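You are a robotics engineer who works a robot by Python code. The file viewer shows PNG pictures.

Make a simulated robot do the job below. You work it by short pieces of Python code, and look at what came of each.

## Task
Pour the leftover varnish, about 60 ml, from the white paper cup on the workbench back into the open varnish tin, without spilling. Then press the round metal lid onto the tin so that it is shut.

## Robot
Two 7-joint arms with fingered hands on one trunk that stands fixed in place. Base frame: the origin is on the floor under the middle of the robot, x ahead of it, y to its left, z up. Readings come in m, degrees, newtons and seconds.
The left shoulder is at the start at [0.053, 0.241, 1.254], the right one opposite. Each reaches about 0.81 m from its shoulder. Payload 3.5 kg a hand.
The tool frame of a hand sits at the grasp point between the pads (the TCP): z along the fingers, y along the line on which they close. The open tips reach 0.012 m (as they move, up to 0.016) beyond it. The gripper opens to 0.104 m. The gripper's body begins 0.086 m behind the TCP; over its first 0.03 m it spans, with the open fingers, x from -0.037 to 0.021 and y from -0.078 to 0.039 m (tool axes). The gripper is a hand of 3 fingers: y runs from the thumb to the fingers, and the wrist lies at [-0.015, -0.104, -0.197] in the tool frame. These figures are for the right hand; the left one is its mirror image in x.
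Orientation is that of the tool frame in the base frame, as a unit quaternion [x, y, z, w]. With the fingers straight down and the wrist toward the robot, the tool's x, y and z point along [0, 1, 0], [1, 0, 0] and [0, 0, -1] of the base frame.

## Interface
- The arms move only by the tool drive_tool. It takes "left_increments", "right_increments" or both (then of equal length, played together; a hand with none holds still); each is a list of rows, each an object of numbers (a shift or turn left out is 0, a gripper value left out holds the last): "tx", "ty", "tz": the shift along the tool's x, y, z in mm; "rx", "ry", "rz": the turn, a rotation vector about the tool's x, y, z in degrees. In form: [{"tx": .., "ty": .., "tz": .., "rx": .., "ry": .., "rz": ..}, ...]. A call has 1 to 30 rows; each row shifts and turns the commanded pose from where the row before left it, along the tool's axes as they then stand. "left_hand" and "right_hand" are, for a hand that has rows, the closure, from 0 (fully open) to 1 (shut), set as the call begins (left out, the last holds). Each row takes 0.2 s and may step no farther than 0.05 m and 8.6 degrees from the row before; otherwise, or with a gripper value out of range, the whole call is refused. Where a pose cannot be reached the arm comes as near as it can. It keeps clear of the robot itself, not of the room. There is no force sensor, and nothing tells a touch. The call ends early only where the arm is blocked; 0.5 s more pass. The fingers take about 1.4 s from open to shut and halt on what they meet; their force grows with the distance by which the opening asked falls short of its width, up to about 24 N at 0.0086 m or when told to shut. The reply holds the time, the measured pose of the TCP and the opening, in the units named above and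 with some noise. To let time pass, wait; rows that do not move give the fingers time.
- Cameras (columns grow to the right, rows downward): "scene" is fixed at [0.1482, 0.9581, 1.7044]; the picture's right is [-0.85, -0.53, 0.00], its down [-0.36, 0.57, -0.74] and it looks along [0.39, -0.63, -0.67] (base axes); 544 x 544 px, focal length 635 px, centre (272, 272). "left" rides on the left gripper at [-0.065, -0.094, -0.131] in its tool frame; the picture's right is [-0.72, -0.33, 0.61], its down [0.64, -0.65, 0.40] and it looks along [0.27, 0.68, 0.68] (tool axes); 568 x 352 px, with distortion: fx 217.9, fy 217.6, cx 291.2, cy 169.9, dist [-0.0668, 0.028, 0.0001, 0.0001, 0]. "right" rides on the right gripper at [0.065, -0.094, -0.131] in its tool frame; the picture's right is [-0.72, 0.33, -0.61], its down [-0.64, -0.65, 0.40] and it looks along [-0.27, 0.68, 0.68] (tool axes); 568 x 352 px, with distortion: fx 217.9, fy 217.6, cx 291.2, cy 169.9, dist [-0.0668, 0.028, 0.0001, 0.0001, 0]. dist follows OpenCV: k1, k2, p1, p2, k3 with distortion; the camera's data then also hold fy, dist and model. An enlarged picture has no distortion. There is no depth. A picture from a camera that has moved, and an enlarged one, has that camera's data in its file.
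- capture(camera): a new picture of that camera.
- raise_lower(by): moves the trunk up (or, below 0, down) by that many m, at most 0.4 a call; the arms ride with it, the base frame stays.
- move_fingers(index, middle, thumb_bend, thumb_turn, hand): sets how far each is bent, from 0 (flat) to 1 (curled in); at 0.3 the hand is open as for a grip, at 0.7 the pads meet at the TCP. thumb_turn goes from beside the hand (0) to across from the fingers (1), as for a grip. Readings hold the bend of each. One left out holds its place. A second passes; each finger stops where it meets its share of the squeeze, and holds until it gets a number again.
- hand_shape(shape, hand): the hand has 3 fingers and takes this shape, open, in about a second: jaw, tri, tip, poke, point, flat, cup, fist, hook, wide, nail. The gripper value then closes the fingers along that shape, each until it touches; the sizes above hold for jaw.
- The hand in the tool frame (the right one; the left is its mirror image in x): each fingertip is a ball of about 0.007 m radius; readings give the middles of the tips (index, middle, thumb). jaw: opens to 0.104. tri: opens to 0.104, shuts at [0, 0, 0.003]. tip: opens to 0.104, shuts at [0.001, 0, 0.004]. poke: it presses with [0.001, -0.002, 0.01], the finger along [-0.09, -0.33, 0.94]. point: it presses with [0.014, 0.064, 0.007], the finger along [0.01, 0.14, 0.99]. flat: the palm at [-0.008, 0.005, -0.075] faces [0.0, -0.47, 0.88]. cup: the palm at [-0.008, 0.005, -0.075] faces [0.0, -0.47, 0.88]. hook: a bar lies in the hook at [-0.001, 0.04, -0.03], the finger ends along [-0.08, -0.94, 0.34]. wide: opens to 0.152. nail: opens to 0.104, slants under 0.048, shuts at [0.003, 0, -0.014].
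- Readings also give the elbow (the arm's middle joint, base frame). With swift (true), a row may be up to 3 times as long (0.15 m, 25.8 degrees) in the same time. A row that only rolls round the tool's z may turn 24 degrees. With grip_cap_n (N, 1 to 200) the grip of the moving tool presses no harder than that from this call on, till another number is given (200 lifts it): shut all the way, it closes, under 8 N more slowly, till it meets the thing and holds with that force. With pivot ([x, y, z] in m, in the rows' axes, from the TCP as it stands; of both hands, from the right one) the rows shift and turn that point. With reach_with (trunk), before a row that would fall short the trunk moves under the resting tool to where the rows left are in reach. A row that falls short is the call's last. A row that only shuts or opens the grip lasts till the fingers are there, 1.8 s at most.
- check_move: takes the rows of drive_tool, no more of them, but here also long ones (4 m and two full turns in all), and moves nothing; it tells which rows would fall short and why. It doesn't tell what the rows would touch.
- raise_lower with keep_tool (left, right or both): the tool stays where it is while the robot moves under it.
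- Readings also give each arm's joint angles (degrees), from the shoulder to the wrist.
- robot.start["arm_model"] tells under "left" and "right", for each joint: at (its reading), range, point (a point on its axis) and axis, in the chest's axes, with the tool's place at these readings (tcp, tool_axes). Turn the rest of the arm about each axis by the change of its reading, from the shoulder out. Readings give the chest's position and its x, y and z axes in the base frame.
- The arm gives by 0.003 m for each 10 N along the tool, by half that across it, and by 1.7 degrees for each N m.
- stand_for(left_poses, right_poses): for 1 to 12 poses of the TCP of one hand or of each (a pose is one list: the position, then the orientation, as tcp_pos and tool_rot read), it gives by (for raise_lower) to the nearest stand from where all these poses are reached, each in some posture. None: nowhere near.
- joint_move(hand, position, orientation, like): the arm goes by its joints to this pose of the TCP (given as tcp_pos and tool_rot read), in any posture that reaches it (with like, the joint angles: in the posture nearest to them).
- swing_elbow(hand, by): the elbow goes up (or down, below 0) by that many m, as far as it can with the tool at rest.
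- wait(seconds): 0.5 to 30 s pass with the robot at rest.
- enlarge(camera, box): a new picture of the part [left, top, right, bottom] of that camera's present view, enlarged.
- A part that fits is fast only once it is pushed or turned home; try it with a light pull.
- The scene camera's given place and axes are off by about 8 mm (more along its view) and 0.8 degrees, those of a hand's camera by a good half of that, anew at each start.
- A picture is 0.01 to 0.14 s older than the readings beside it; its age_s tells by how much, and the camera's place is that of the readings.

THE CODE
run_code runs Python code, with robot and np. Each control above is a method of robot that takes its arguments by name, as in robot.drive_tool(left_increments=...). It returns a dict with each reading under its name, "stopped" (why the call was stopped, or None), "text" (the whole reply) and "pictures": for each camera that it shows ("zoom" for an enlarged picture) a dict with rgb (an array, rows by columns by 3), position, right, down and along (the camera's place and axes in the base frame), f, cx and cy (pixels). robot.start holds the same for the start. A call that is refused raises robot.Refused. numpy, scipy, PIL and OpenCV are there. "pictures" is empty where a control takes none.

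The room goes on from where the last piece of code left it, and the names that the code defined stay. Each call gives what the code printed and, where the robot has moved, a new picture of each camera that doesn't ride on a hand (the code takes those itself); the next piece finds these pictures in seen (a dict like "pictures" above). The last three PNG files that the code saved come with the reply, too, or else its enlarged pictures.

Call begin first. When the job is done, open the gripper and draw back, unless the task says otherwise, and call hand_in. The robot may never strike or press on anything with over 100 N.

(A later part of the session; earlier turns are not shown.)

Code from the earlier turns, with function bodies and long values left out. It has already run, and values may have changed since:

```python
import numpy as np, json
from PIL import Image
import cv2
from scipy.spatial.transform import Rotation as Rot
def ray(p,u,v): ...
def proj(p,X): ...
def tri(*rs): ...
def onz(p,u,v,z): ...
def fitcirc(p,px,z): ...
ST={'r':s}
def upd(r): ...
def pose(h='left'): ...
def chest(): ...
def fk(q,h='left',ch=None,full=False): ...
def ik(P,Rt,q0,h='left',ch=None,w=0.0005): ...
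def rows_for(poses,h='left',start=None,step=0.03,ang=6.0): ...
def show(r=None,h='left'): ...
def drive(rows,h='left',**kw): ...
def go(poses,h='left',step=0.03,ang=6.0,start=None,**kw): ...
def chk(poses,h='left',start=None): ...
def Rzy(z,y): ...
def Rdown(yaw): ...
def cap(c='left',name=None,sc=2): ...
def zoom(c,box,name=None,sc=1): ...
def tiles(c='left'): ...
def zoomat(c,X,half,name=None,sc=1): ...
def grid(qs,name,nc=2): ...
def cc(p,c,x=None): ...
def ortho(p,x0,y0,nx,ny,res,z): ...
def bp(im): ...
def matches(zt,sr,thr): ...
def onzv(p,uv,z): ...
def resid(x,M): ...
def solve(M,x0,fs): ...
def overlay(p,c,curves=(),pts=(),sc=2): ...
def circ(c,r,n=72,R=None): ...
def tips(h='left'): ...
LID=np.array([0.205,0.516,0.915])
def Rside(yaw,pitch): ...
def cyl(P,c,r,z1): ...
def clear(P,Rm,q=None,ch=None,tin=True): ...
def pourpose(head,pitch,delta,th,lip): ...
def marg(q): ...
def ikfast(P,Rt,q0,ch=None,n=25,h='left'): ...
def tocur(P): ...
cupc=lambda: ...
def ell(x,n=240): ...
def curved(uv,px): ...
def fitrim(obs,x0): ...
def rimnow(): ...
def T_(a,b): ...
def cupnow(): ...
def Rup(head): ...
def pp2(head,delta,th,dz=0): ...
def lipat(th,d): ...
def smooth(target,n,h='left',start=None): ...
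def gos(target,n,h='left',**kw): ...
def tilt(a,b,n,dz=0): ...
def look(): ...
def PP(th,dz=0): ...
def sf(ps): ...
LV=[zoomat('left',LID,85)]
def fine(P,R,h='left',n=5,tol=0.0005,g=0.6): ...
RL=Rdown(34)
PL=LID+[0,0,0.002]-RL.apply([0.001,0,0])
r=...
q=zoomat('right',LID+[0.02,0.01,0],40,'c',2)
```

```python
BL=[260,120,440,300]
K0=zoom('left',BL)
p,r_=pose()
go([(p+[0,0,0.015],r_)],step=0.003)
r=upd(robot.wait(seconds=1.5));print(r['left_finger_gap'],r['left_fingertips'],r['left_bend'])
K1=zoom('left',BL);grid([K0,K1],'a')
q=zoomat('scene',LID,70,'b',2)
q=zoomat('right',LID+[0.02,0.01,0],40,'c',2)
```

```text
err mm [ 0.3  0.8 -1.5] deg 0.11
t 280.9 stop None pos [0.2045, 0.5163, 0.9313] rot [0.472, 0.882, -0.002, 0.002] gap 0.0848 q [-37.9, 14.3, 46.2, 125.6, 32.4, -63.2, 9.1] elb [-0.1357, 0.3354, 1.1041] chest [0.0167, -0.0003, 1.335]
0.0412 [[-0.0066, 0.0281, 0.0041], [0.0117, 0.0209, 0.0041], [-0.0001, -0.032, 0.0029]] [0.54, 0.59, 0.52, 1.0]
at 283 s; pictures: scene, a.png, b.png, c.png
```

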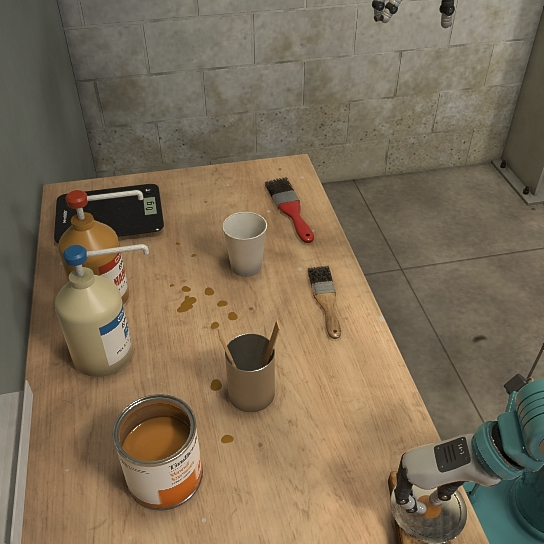

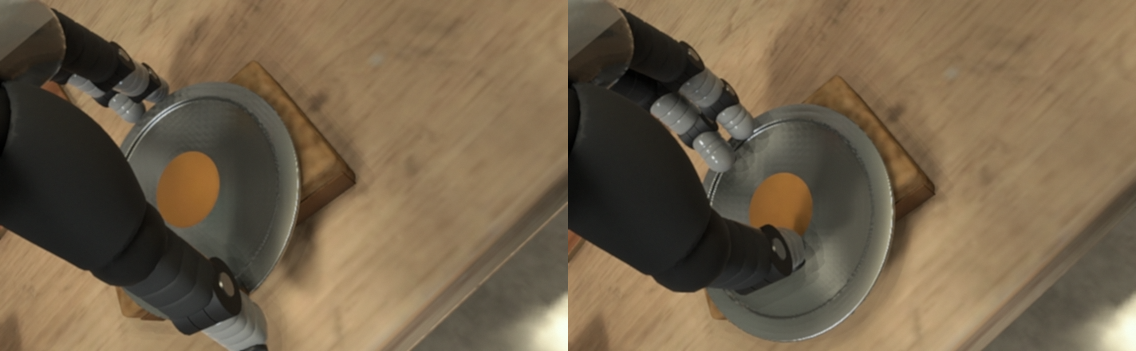

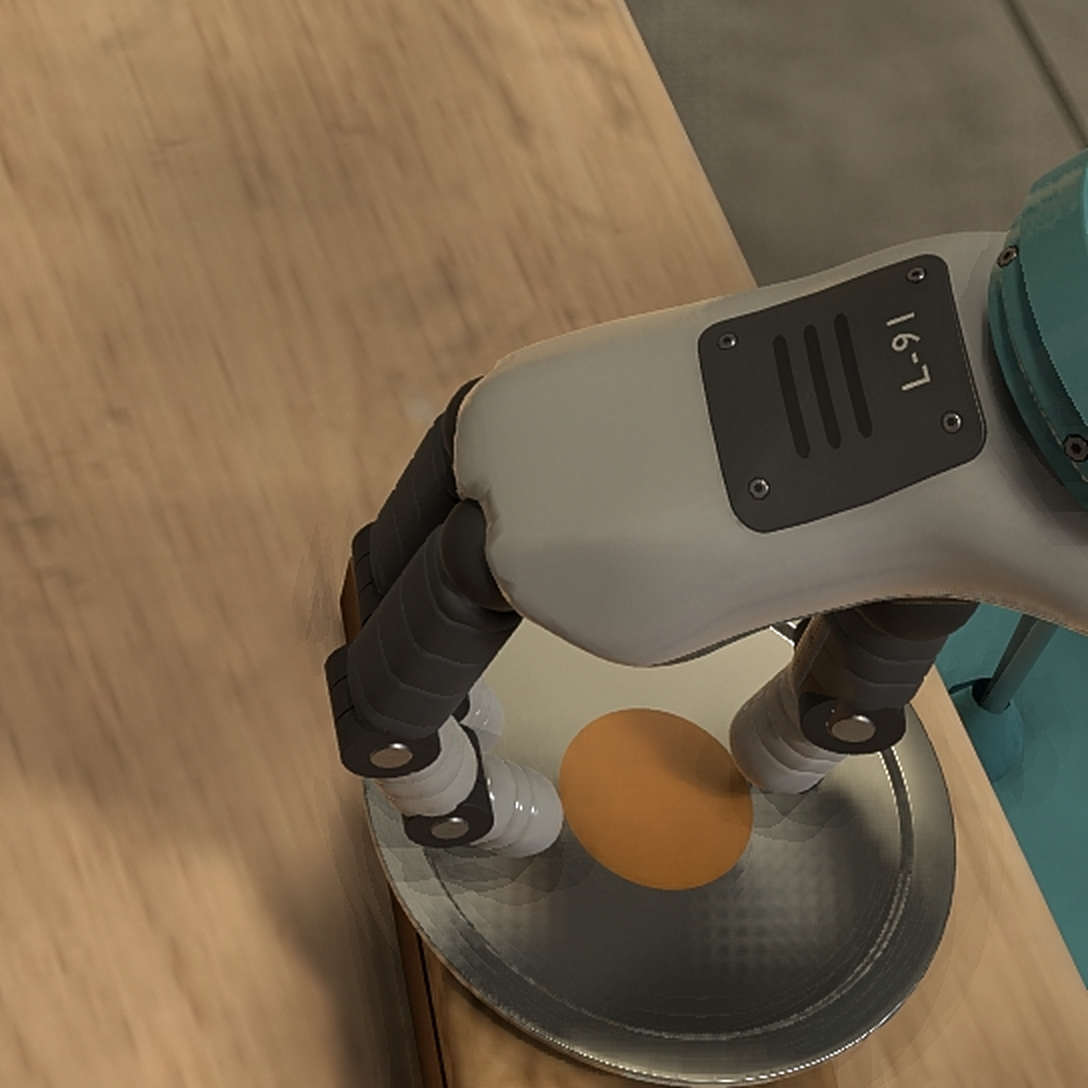

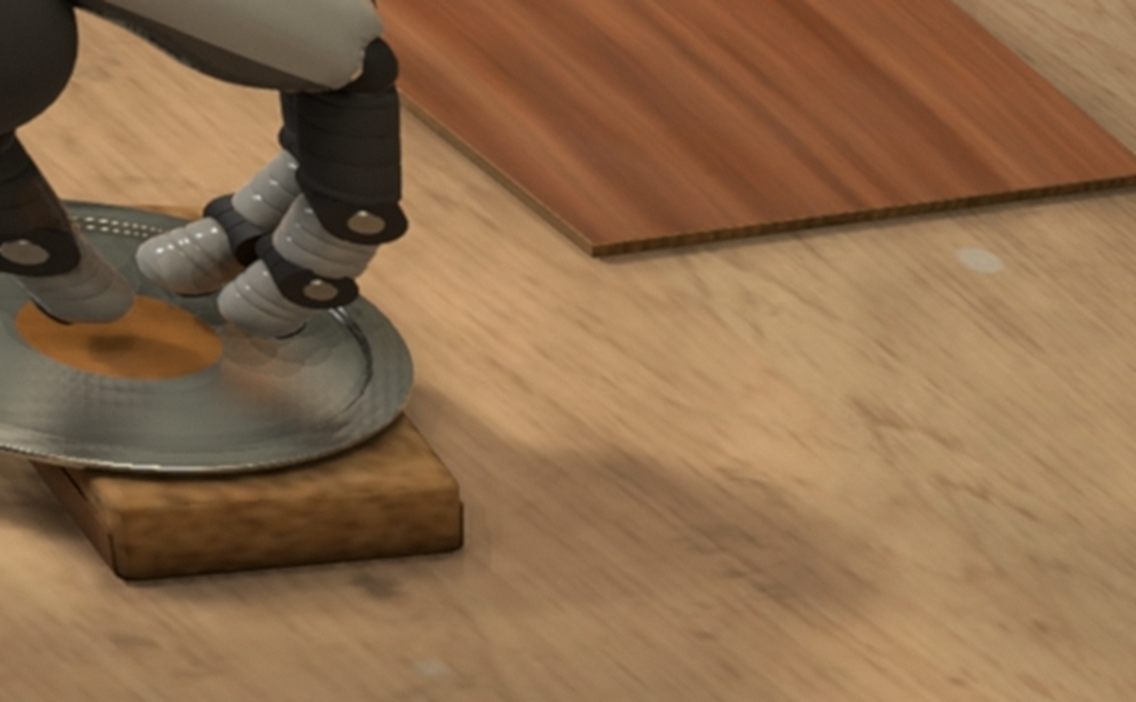

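```python
p,r_=pose()
go([(p+[0,0,0.02],r_)],step=0.005)
r=upd(robot.drive_tool(left_increments=[{'tx':0}],left_hand=0.2,grip_cap_n=8));upd(robot.wait(seconds=1));show()
def disc(q,c):
    im=q['rgb'].astype(float);R_,G_,B_=im[...,0],im[...,1],im[...,2]
    m=((R_-B_)/(R_+1)>0.56)&(R_>70)
    m=cv2.morphologyEx(m.astype(np.uint8),cv2.MORPH_OPEN,np.ones((5,5),np.uint8))
    cs,_=cv2.findContours(m,cv2.RETR_EXTERNAL,cv2.CHAIN_APPROX_NONE)
    best=None
    for k in cs:
        if len(k)<60: continue
        E=cv2.fitEllipse(k);A=np.pi*E[1][0]*E[1][1]/4;sc=abs(cv2.contourArea(k)/A-1)+ (cv2.arcLength(k,True)/cv2.arcLength(cv2.convexHull(k),True)-1.05)
        if best is None or sc<best[0]: best=(sc,k[:,0,:]+0.5,E)
    return best
qL=zoomat('left',LID,100);qS=zoomat('scene',LID,70)
for q,c in ((qL,'left'),(qS,'scene')):
    b=disc(q,c);print(c,b[0],b[2])
    for z in (0.912,0.914,0.916): print('  ',z,fitcirc(cc(q,c),b[1][::4],z))
Image.fromarray(overlay(qL,'left',[circ(LID,0.0493)])).save('a.png')
Image.fromarray(overlay(qS,'scene',[circ(LID,0.0493)])).save('b.png')
```

```text
err mm [-1.  -0.8 -0.9] deg 0.0
t 284.8 stop None pos [0.2037, 0.5155, 0.9503] rot [0.472, 0.882, -0.002, 0.002] gap 0.0 q [-38.6, 15.5, 48.2, 128.4, 33.9, -66.4, 10.4] elb [-0.1365, 0.3415, 1.1086] chest [0.0168, -0.0002, 1.335]
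t 287.1 stop None pos [0.2039, 0.5155, 0.9503] rot [0.472, 0.882, -0.002, 0.002] gap 0.1178 q [-38.5, 15.5, 48.2, 128.4, 33.9, -66.4, 10.4] elb [-0.1353, 0.3406, 1.1074] chest [0.0167, -0.0002, 1.335]
left -0.013160431201450051 ((293.467529296875, 191.93133544921875), (51.46369171142578, 61.29275131225586), 11.998392105102539)
   0.912 (array([0.1956, 0.5121, 0.0156]), np.float64(0.0004128671853341707))
   0.914 (array([0.1952, 0.5109, 0.0154]), np.float64(0.00040810865441093074))
   0.916 (array([0.1948, 0.5098, 0.0153]), np.float64(0.0004033501234818552))
scene 0.0008080577700247948 ((327.5836486816406, 399.0662841796875), (82.72962188720703, 100.44783782958984), 124.11317443847656)
   0.912 (array([0.1958, 0.5093, 0.0159]), np.float64(0.0001955730417693355))
   0.914 (array([0.1957, 0.5104, 0.0158]), np.float64(0.0001950821295389031))
   0.916 (array([0.1955, 0.5115, 0.0158]), np.float64(0.0001945912173056015))
at 287 s; pictures: scene, a.png, b.png
```

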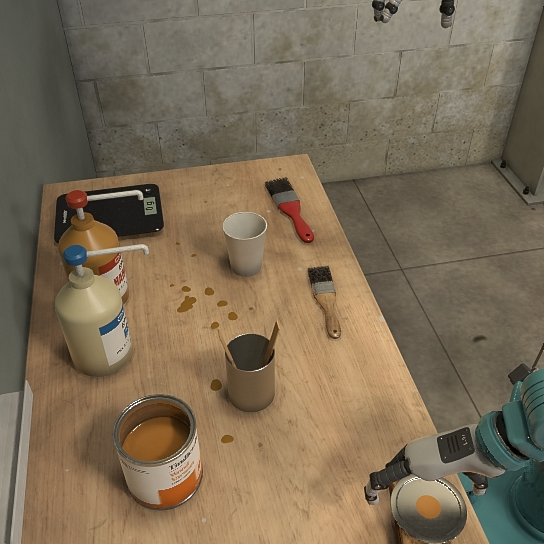

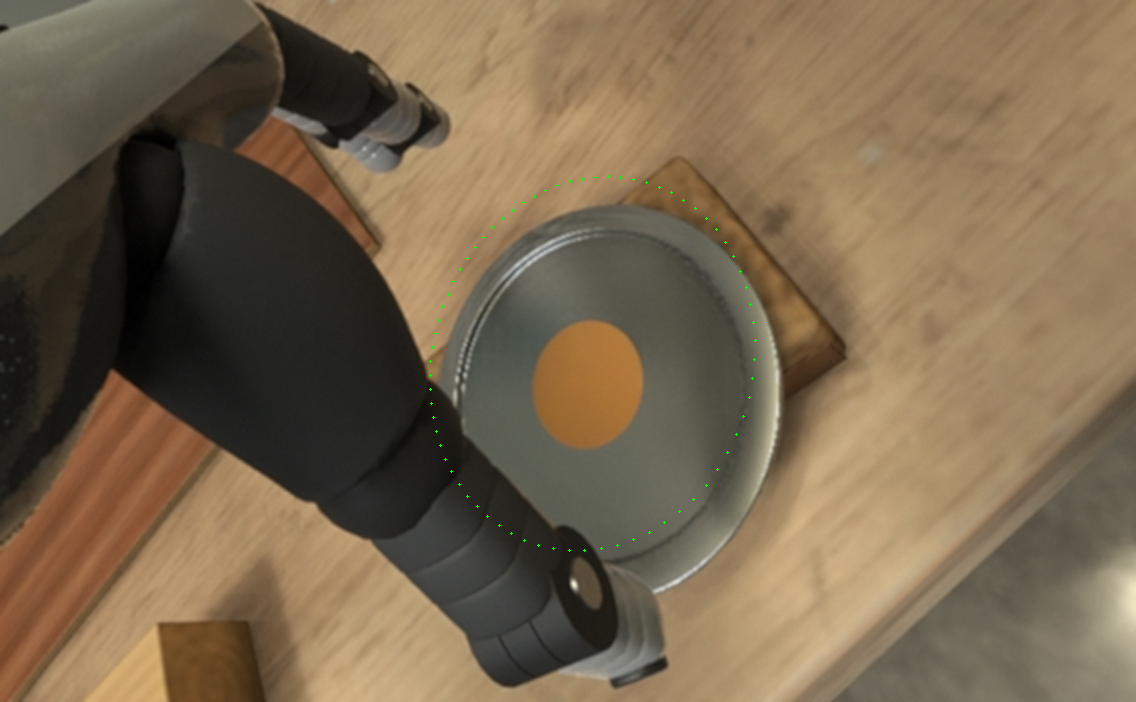

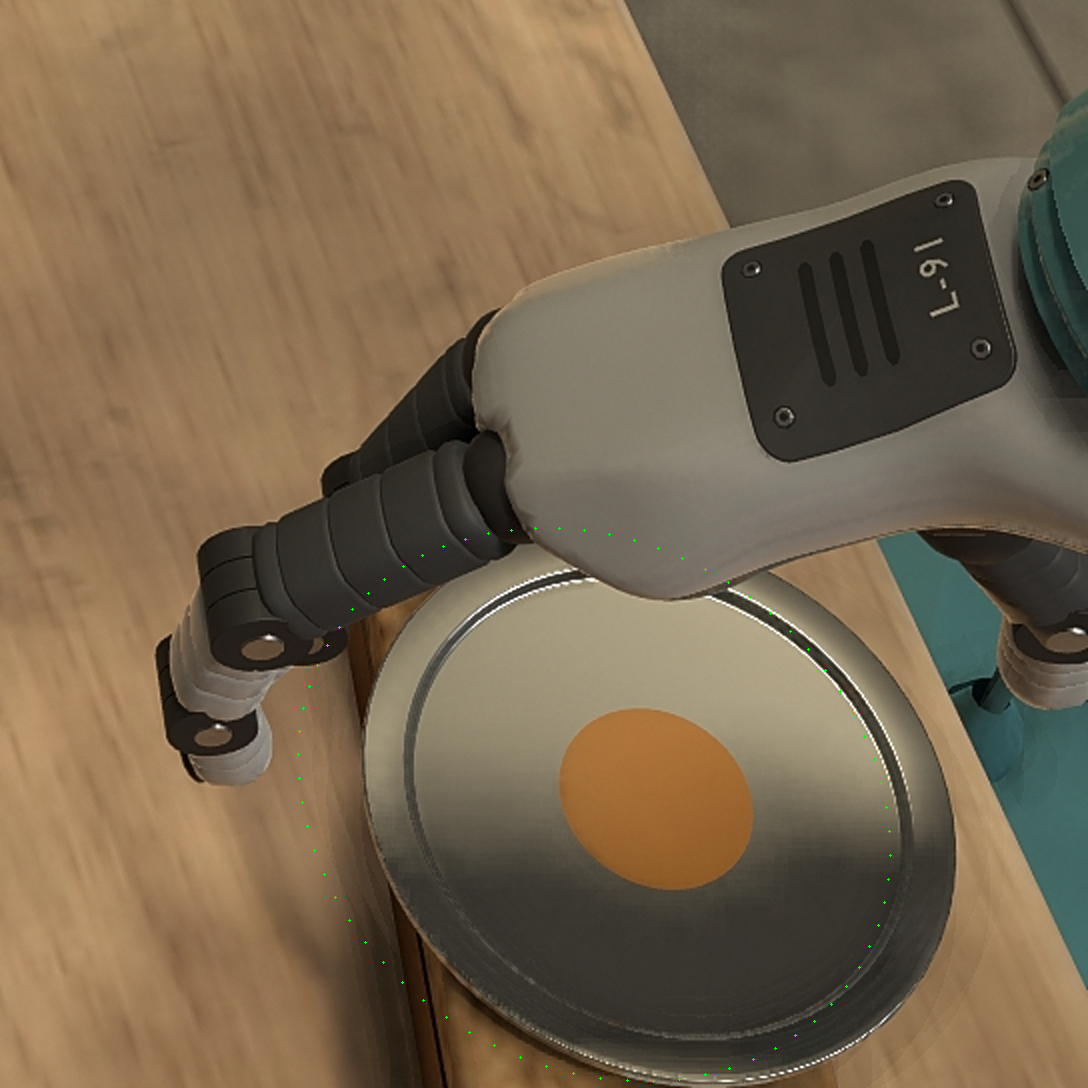

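```python
LID0=LID.copy();LID=np.array([0.1955,0.5107,0.915])
RL=Rdown(34)*Rot.from_euler('x',-1,degrees=True)
PL=LID+[0,0,-0.002]-RL.apply([0.0012,-0.002,0])
gos((PL+[0,0,0.03],RL),5)
gos((PL,RL),10)
fine(PL,RL);show()
for v in (0.3,0.34,0.385):
    r=upd(robot.drive_tool(left_increments=[{'tx':0}]*2,left_hand=v,grip_cap_n=8));print(v,r['left_finger_gap'],r['left_fingertips'])
r=upd(robot.wait(seconds=1.5));print(r['left_finger_gap'],r['left_fingertips'],r['left_bend']);show()
K0=zoom('left',BL)
Image.fromarray(overlay(K0,'left',[circ(LID,0.0493)],[(t,0.007) for t in tips()])).save('a.png')
q=zoomat('scene',LID,70);Image.fromarray(overlay(q,'scene',[circ(LID,0.0493)],[(t,0.007) for t in tips()])).save('b.png')
q=zoomat('right',LID+[0.02,0.01,0],40,'c',2)
```

```text
err mm [1.2711 0.0766 1.6651] deg 0.21
t 288.6 stop None pos [0.1991, 0.5109, 0.9447] rot [0.468, 0.884, 0.008, 0.004] gap 0.1178 q [-39.4, 13.0, 47.5, 128.9, 32.1, -63.8, 9.8] elb [-0.1424, 0.3295, 1.1053] chest [0.0167, -0.0003, 1.335]
err mm [-0.9289  0.0766  0.2651] deg 0.28
t 290.9 stop None pos [0.1969, 0.5109, 0.9133] rot [0.468, 0.884, 0.009, 0.003] gap 0.1214 q [-40.7, 13.4, 43.1, 124.2, 29.6, -56.9, 11.1] elb [-0.1447, 0.3291, 1.11] chest [0.0168, -0.0002, 1.3352]
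fine 4 [1.9711 0.2766 0.2651] 0.24
t 292.8 stop None pos [0.1998, 0.5111, 0.9133] rot [0.468, 0.884, 0.007, 0.005] gap 0.1214 q [-40.5, 13.5, 43.0, 124.2, 29.4, -57.1, 11.2] elb [-0.1462, 0.3305, 1.1094] chest [0.0167, -0.0003, 1.3353]
0.3 0.1051 [[-0.0059, 0.0591, 0.0028], [0.0105, 0.0595, 0.0028], [-0.0005, -0.0619, 0.0013]]
0.34 0.1013 [[-0.0059, 0.0591, 0.0028], [0.011, 0.0584, 0.0045], [0.0001, -0.0574, 0.0011]]
0.385 0.1005 [[-0.0054, 0.0578, 0.0026], [0.011, 0.0584, 0.0045], [0.0003, -0.0572, 0.0008]]
0.1006 [[-0.0054, 0.0578, 0.0026], [0.011, 0.0584, 0.0045], [0.0003, -0.0572, 0.0008]] [0.31, 0.31, 0.32, 0.98]
t 297.7 stop None pos [0.1988, 0.5107, 0.9148] rot [0.468, 0.884, 0.006, 0.004] gap 0.1006 q [-40.5, 13.7, 43.1, 124.3, 29.6, -57.4, 11.3] elb [-0.1452, 0.3288, 1.1082] chest [0.0166, -0.0004, 1.3353]
at 298 s; pictures: scene, a.png, b.png, c.png
```

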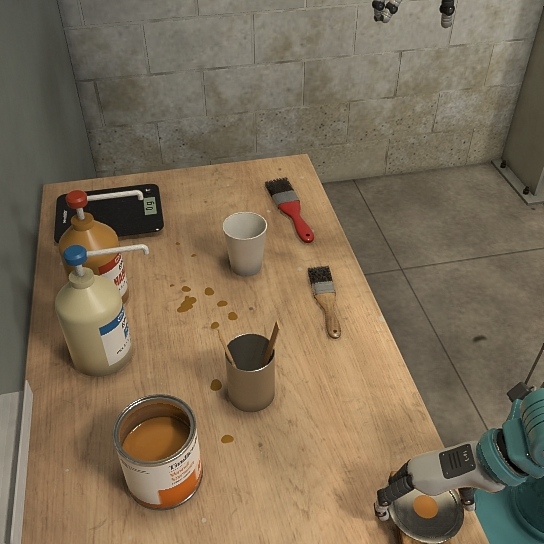

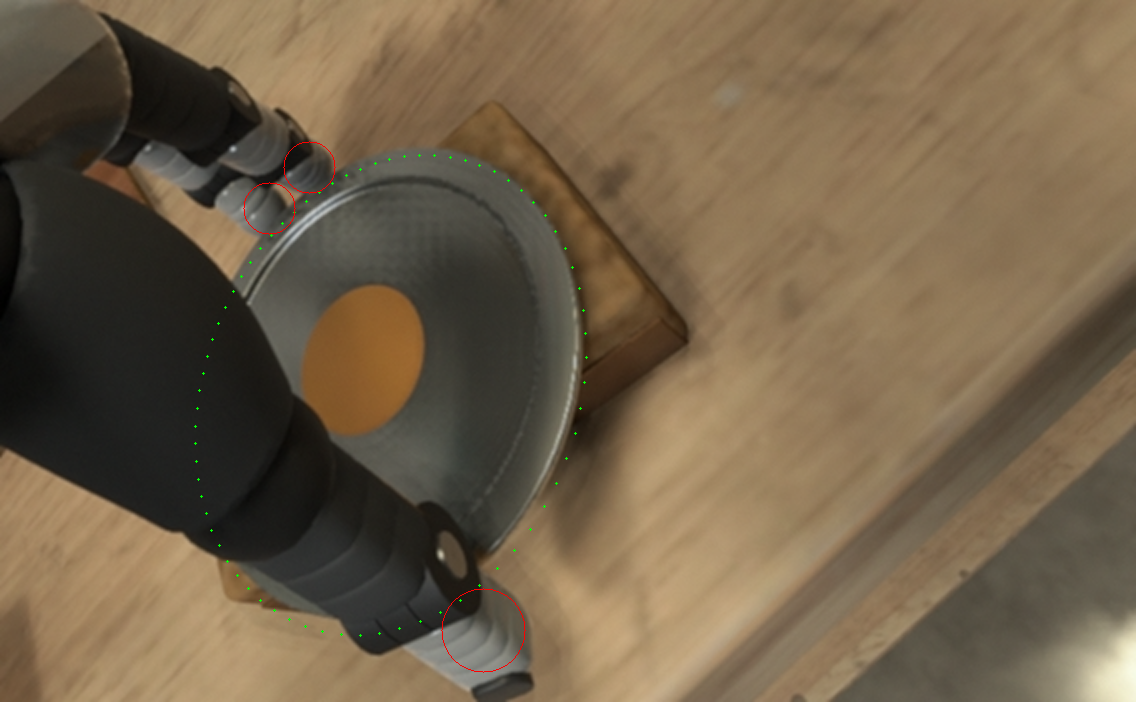

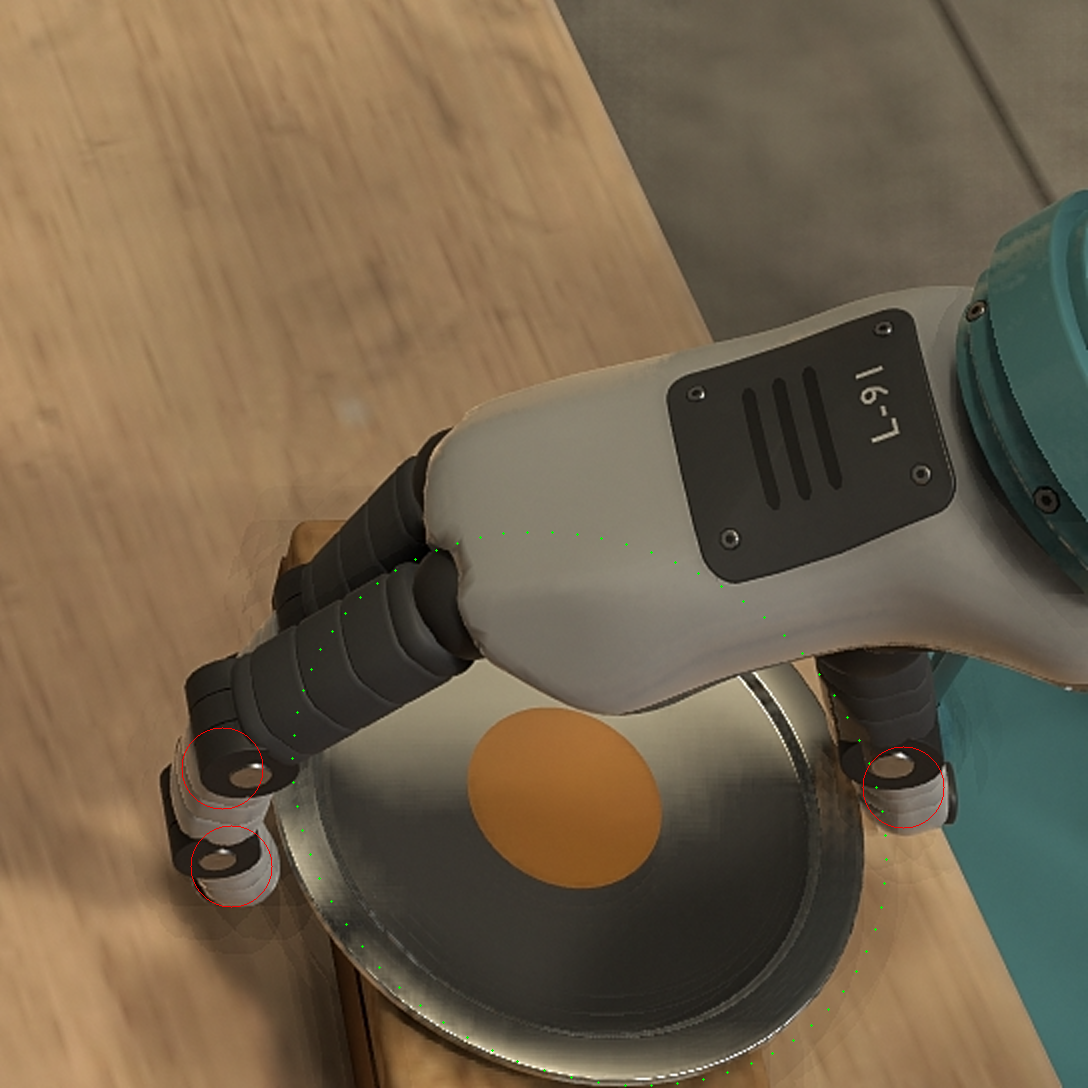

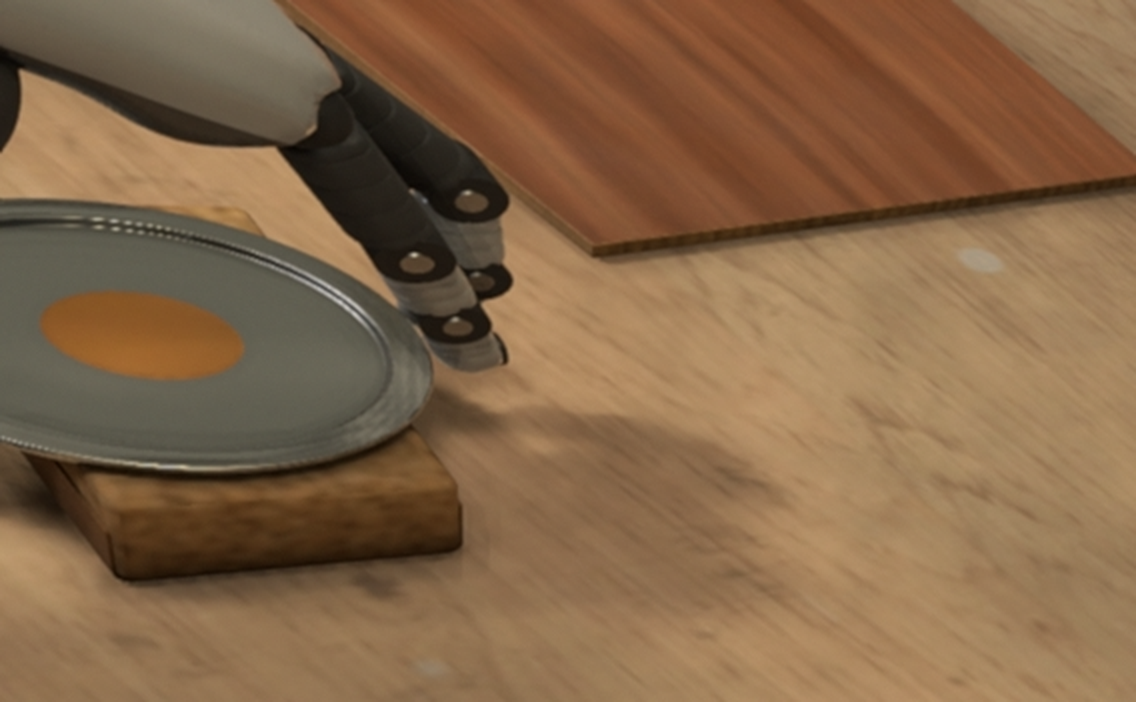

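```python
ims=[K0]
for i in range(3):
    r=drive([{'tz':-2}]*2);upd(robot.wait(seconds=0.5));r=ST['r'];print(r['left_tcp_pos'],r['left_finger_gap'],r['left_fingertips'])
    ims.append(zoom('left',BL))
    if r['left_finger_gap']<0.0965: break
grid(ims,'a')
q=zoomat('scene',LID,70,'b',2)
q=zoomat('right',LID+[0.02,0.01,0],40,'c',2)
```

```text
[0.1991, 0.5113, 0.9178] 0.1005 [[-0.0054, 0.0578, 0.0026], [0.011, 0.0584, 0.0045], [0.0003, -0.0572, 0.0008]]
[0.1992, 0.5117, 0.9205] 0.1002 [[-0.0054, 0.0578, 0.0026], [0.011, 0.0584, 0.0045], [0.0012, -0.057, 0.0021]]
[0.1995, 0.5103, 0.9248] 0.095 [[-0.0064, 0.0512, 0.0053], [0.0118, 0.0522, 0.004], [0.0005, -0.0482, 0.0057]]
at 302 s; pictures: scene, a.png, b.png, c.png
```

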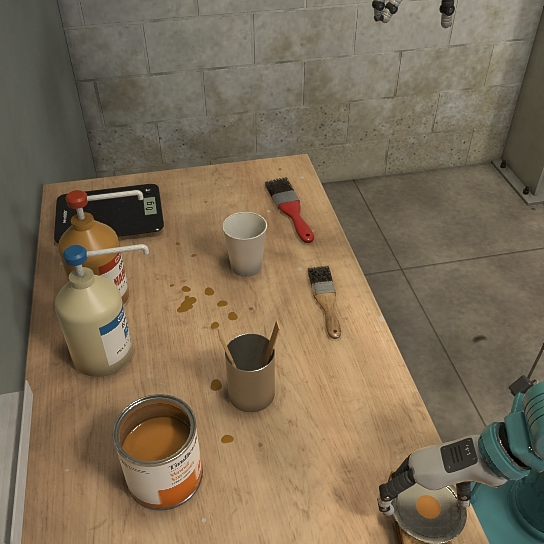

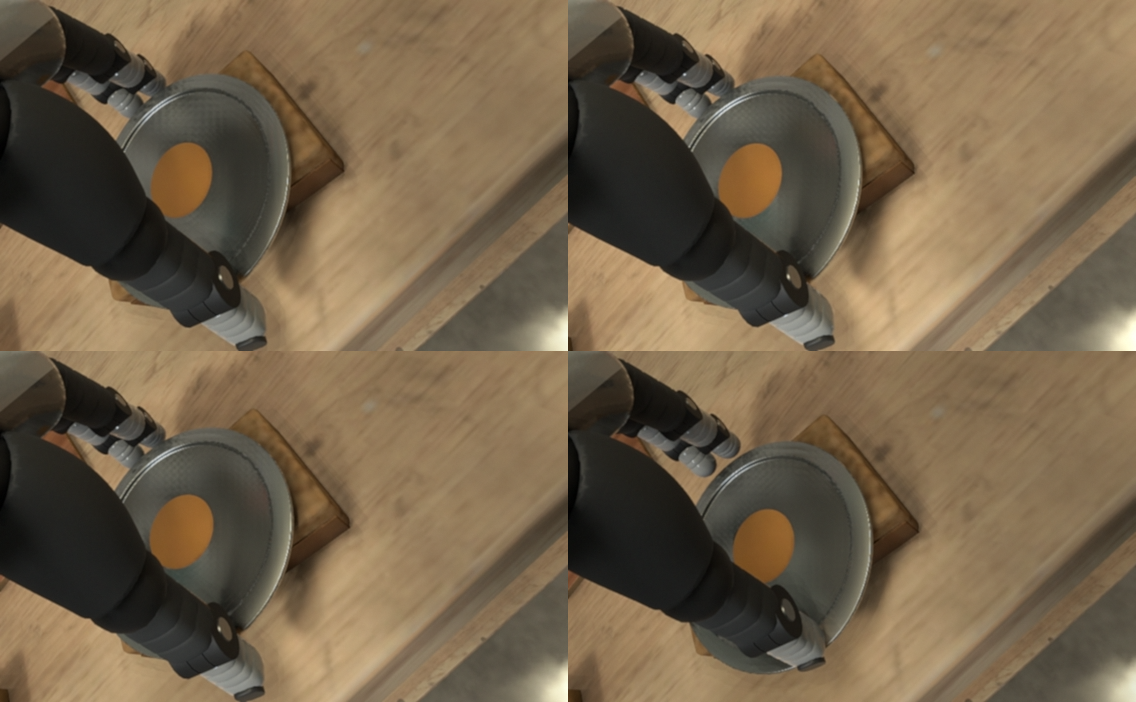

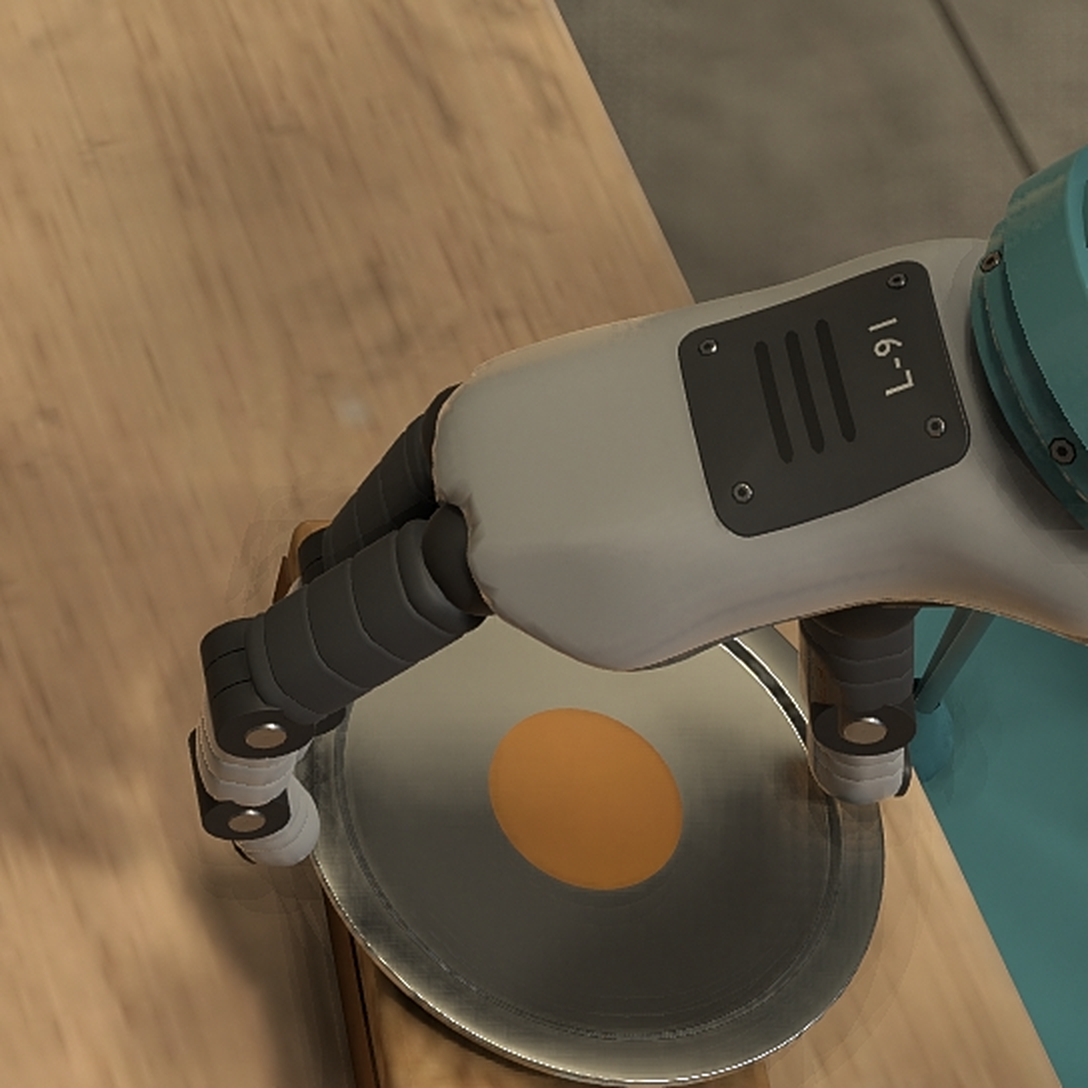

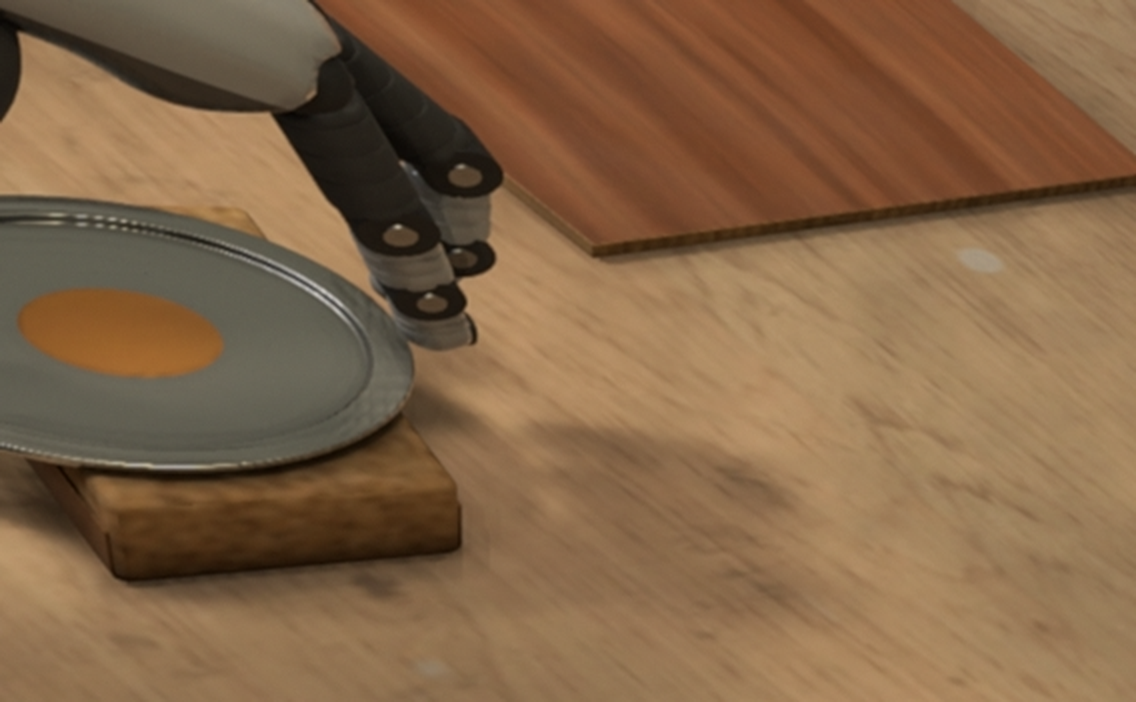

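```python
p,r_=pose()
go([(p+[0.0,0,0.03],r_)],step=0.006)
RV=Rside(-57,50);PV=np.array([0.40,0.52,1.22])
chk([(np.array([0.33,0.56,1.10]),Rdown(34)),(PV,RV)])
go([(np.array([0.33,0.56,1.10]),Rdown(34)),(PV,RV)],step=0.025,ang=5)
def profile(xp=0.005):
    p,r_=pose();q_=zoomat('scene',p+r_.apply([0,0.005,-0.025]),100)
    ny,nz=500,280;g=np.mgrid[0:nz,0:ny].reshape(2,-1).T*0.0004
    P=p+r_.apply(np.c_[np.full(len(g),xp),0.11-g[:,1],-0.092+g[:,0]])
    uv=(proj(cc(q_,'scene'),P)-0.5).astype(np.float32)
    im=cv2.remap(q_['rgb'],uv[:,0].reshape(nz,ny),uv[:,1].reshape(nz,ny),cv2.INTER_LINEAR)
    im=cv2.resize(np.clip(255*(im/255.)**0.7,0,255).astype(np.uint8),None,fx=2,fy=2)
    im[460,::4]=(0,255,0);im[::4,550]=(0,255,0)
    for t in ST['r']['left_fingertips']: cv2.circle(im,(int((0.11-t[1])*5000),int((t[2]+0.092)*5000)),35,(255,0,0),1)
    print(ST['r']['left_finger_gap'],ST['r']['left_fingertips'],ST['r']['left_bend'])
    return im
upd(robot.drive_tool(left_increments=[{'tx':0}]*2,left_hand=0.335));upd(robot.wait(seconds=1))
ims=[profile()]
upd(robot.move_fingers(index=0.22,middle=0.22,thumb_bend=0.42,hand='left'));upd(robot.wait(seconds=1));ims.append(profile())
upd(robot.move_fingers(index=0.17,middle=0.17,thumb_bend=0.5,hand='left'));upd(robot.wait(seconds=1));ims.append(profile())
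grid(ims,'a',1)
```

```text
err mm [-1.   0.5  0.6] deg 0.0
t 303.1 stop None pos [0.1985, 0.5108, 0.9554] rot [0.468, 0.884, 0.007, 0.003] gap 0.0946 q [-42.3, 15.9, 47.5, 130.5, 32.9, -63.7, 13.9] elb [-0.1516, 0.345, 1.1176] chest [0.0167, -0.0003, 1.3353]
every row is in reach
left fingertips at the last pose, as now bent (base frame): [[0.448, 0.543, 1.222], [0.441, 0.554, 1.211], [0.354, 0.488, 1.218]]
err mm [-0.7 -1.6  1. ] deg 0.13
t 307.1 stop None pos [0.3993, 0.5184, 1.221] rot [0.449, 0.826, -0.164, 0.3] gap 0.0946 q [1.6, 52.8, 49.0, 106.5, 72.6, -88.2, 37.3] elb [0.0545, 0.4952, 1.1674] chest [0.0177, -0.0002, 1.3358]
0.097 [[-0.0059, 0.0564, 0.0023], [0.0112, 0.0581, 0.0039], [0.001, -0.0575, 0.0023]] [0.31, 0.31, 0.34, 0.98]
0.1003 [[-0.0082, 0.0697, -0.0018], [0.0105, 0.0724, 0.0021], [-0.0028, -0.0452, 0.004]] [0.22, 0.22, 0.42, 0.97]
0.0983 [[-0.0075, 0.0776, -0.0079], [0.0107, 0.0805, -0.0011], [-0.004, -0.0352, 0.0033]] [0.16, 0.17, 0.42, 0.97]
at 313 s; pictures: scene, a.png
```

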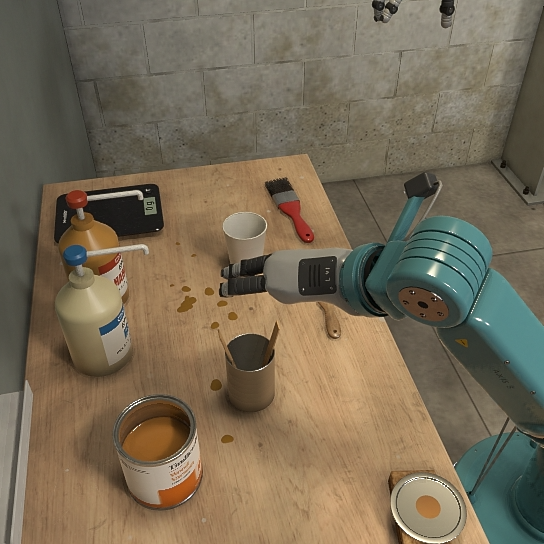

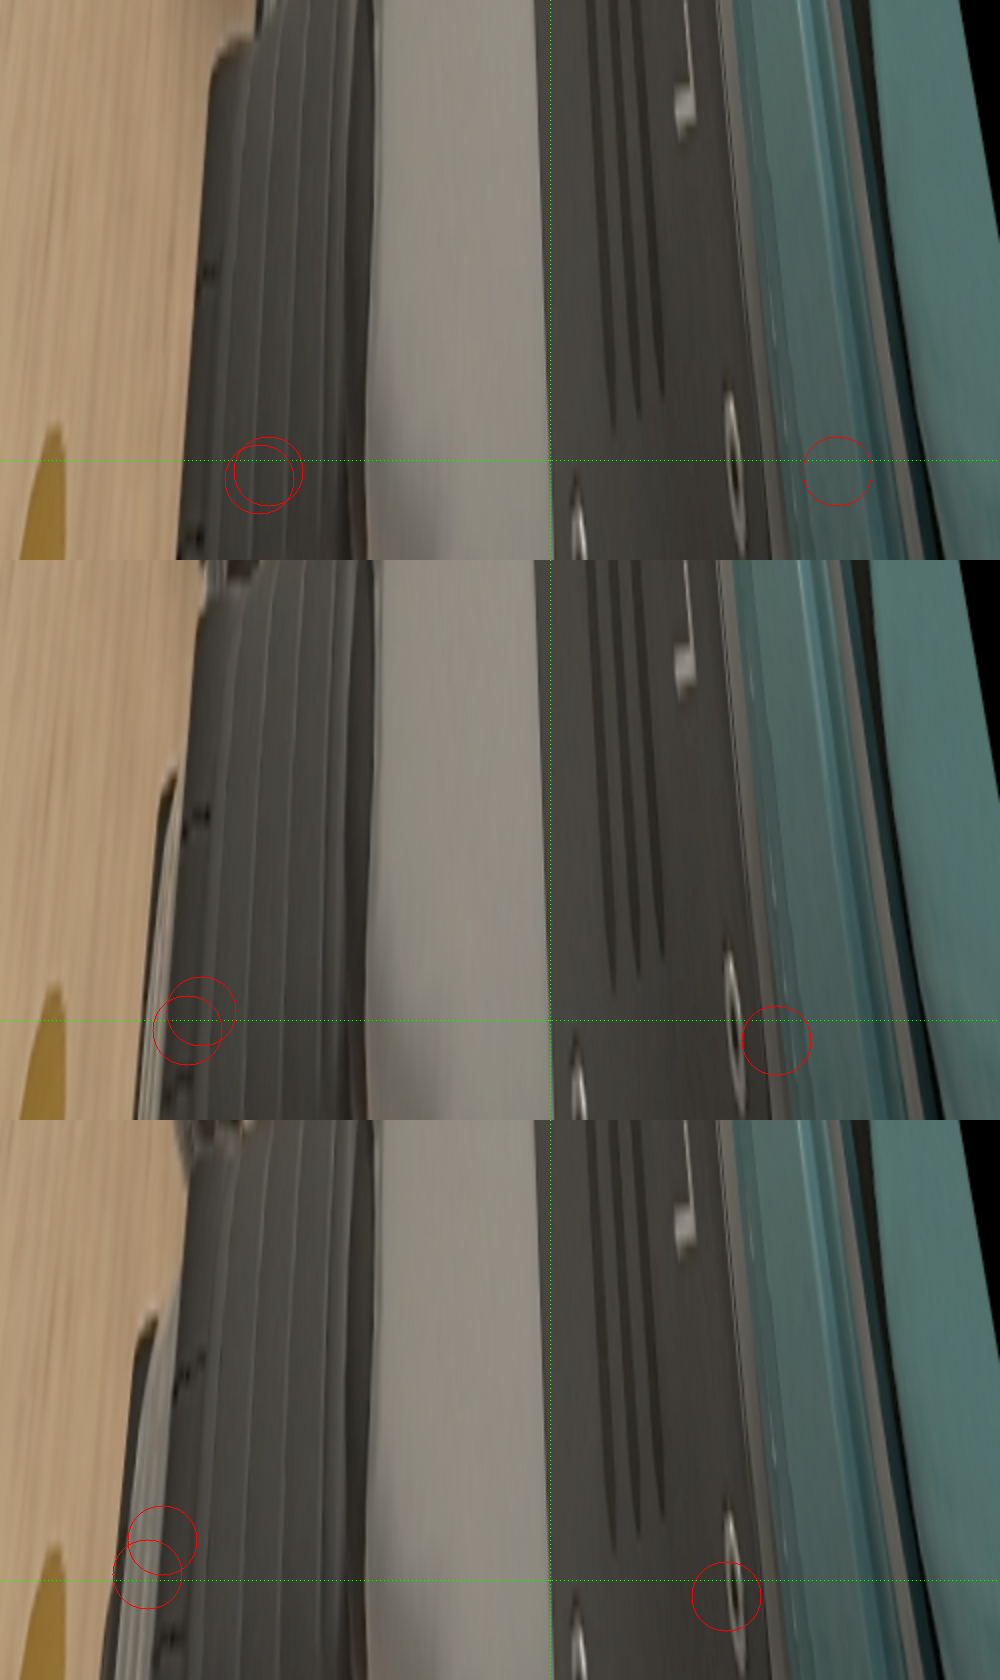

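```python
RV=Rside(-88,70);PV=np.array([0.43,0.46,1.17])
go([(PV,RV)],step=0.025,ang=5)
def profile(xp=-0.003):
    p,r_=pose();q_=zoomat('right',p+r_.apply([0,0.015,-0.025]),34)
    ny,nz=500,280;g=np.mgrid[0:nz,0:ny].reshape(2,-1).T*0.0004
    P=p+r_.apply(np.c_[np.full(len(g),xp),0.11-g[:,1],-0.092+g[:,0]])
    uv=(proj(cc(q_,'right'),P)-0.5).astype(np.float32)
    im=cv2.remap(q_['rgb'],uv[:,0].reshape(nz,ny),uv[:,1].reshape(nz,ny),cv2.INTER_CUBIC)
    im=cv2.resize(np.clip(255*(im/255.)**0.7,0,255).astype(np.uint8),None,fx=2,fy=2)
    im[460,::4]=(0,255,0);im[::4,550]=(0,255,0)
    for t in ST['r']['left_fingertips']: cv2.circle(im,(int((0.11-t[1])*5000),int((t[2]+0.092)*5000)),35,(255,0,0),1)
    print(ST['r']['left_finger_gap'],ST['r']['left_fingertips'],ST['r']['left_bend'])
    return im
upd(robot.wait(seconds=0.5));ims=[profile()]
upd(robot.move_fingers(index=0.22,middle=0.22,thumb_bend=0.42,hand='left'));upd(robot.wait(seconds=1));ims.append(profile())
upd(robot.drive_tool(left_increments=[{'tx':0}]*2,left_hand=0.335));upd(robot.wait(seconds=1));print(ST['r']['left_shape']);ims.append(profile())
grid(ims,'a',1)
```

```text
err mm [-0.3  0.7 -1.8] deg 0.58
t 315.4 stop None pos [0.4297, 0.4607, 1.1682] rot [0.687, 0.706, -0.118, 0.127] gap 0.0995 q [10.6, 62.1, 22.5, 101.2, 79.2, -83.6, 11.7] elb [0.0806, 0.5111, 1.2076] chest [0.0177, -0.0003, 1.3358]
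0.0991 [[-0.0082, 0.0766, -0.0056], [0.0107, 0.0805, -0.0011], [-0.0038, -0.037, 0.0033]] [0.16, 0.17, 0.39, 0.98]
0.0971 [[-0.0082, 0.0693, -0.0028], [0.0108, 0.0731, 0.0014], [-0.0034, -0.0413, 0.0018]] [0.22, 0.22, 0.37, 0.97]
wide
0.1035 [[-0.0055, 0.0562, 0.0025], [0.0113, 0.0574, 0.0034], [-0.0001, -0.0586, 0.0014]] [0.31, 0.31, 0.33, 0.99]
at 320 s; pictures: scene, a.png
```

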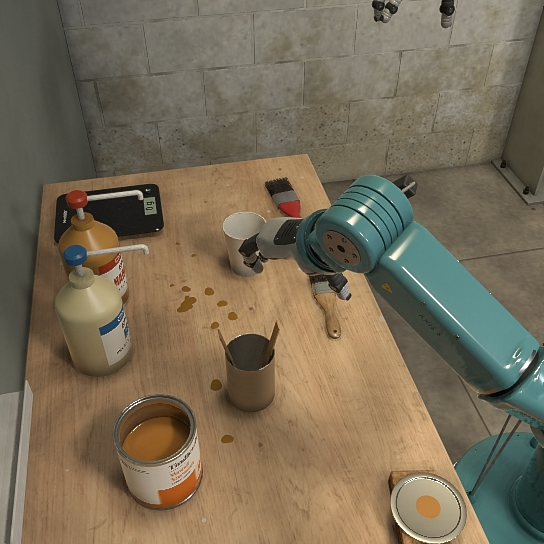

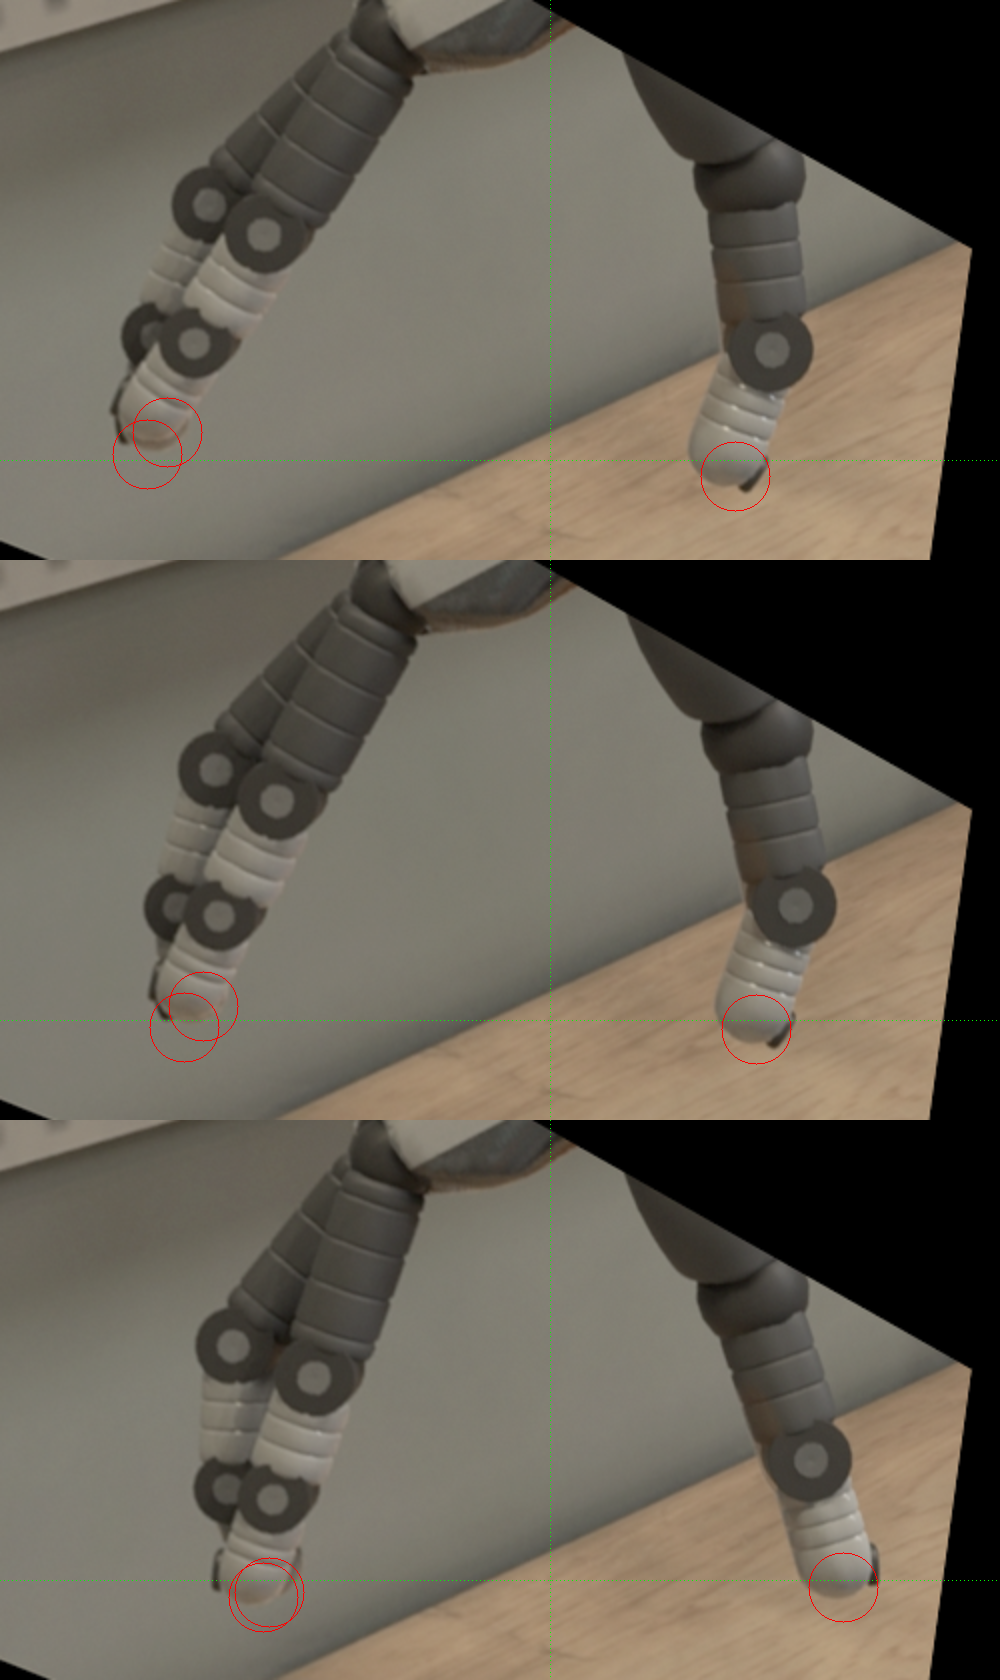

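```python
upd(robot.move_fingers(index=0.24,middle=0.245,thumb_bend=0.39,hand='left'));upd(robot.wait(seconds=1));ims=[profile()]
upd(robot.move_fingers(thumb_bend=0.27,hand='left'));upd(robot.wait(seconds=1));ims.append(profile())
grid(ims,'a',1)
RL=Rdown(34)
go([(np.array([0.33,0.56,1.10]),Rdown(34)),(LID+[0.01,0.01,0.08],RL)],step=0.025,ang=5)
gos((LID+[0,0,0.04]-RL.apply([0.003,0.011,0]),RL),6)
upd(robot.wait(seconds=0.5));print(ST['r']['left_fingertips'])
qL=zoomat('left',LID,100);qS=zoomat('scene',LID,70)
for q,c in ((qL,'left'),(qS,'scene')):
    b=disc(q,c);print(c,b[0],b[2])
    for z in (0.9145,): print('  ',z,fitcirc(cc(q,c),b[1][::4],z))
Image.fromarray(overlay(qL,'left',[circ(LID,0.0493)])).save('b.png')
```

```text
0.1044 [[-0.0064, 0.0672, -0.0015], [0.0109, 0.0693, 0.0033], [-0.0013, -0.0517, 0.0026]] [0.24, 0.24, 0.35, 0.97]
0.1117 [[-0.0064, 0.0672, -0.0015], [0.0109, 0.0693, 0.0033], [-0.0001, -0.0596, 0.0011]] [0.24, 0.24, 0.35, 0.97]
err mm [-0.8  0.  -0.3] deg 0.26
t 327.6 stop None pos [0.2047, 0.5207, 0.9947] rot [0.471, 0.882, 0.001, 0.001] gap 0.1117 q [-39.3, 19.5, 53.4, 133.1, 37.9, -73.3, 13.5] elb [-0.1367, 0.3637, 1.1181] chest [0.0176, -0.0003, 1.3362]
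err mm [ 1.0418 -0.5618 -0.    ] deg 0.31
t 329.2 stop None pos [0.1891, 0.5015, 0.955] rot [0.468, 0.884, 0.0, -0.002] gap 0.1117 q [-41.2, 12.4, 48.5, 132.3, 32.8, -66.4, 11.0] elb [-0.1531, 0.3251, 1.1121] chest [0.0176, -0.0003, 1.3362]
[[-0.0064, 0.0672, -0.0015], [0.0109, 0.0693, 0.0033], [-0.0001, -0.0596, 0.0011]]
left -0.006689778989657169 ((287.2201843261719, 175.49192810058594), (44.68790817260742, 54.818660736083984), 21.03474998474121)
   0.9145 (array([0.1943, 0.5099, 0.0153]), np.float64(0.00037226584283223466))
scene -0.00014443405109787477 ((291.7325134277344, 399.5369873046875), (82.79170989990234, 100.38692474365234), 124.52289581298828)
   0.9145 (array([0.1958, 0.511 , 0.0158]), np.float64(0.00019029131262281868))
at 330 s; pictures: scene, a.png, b.png
```

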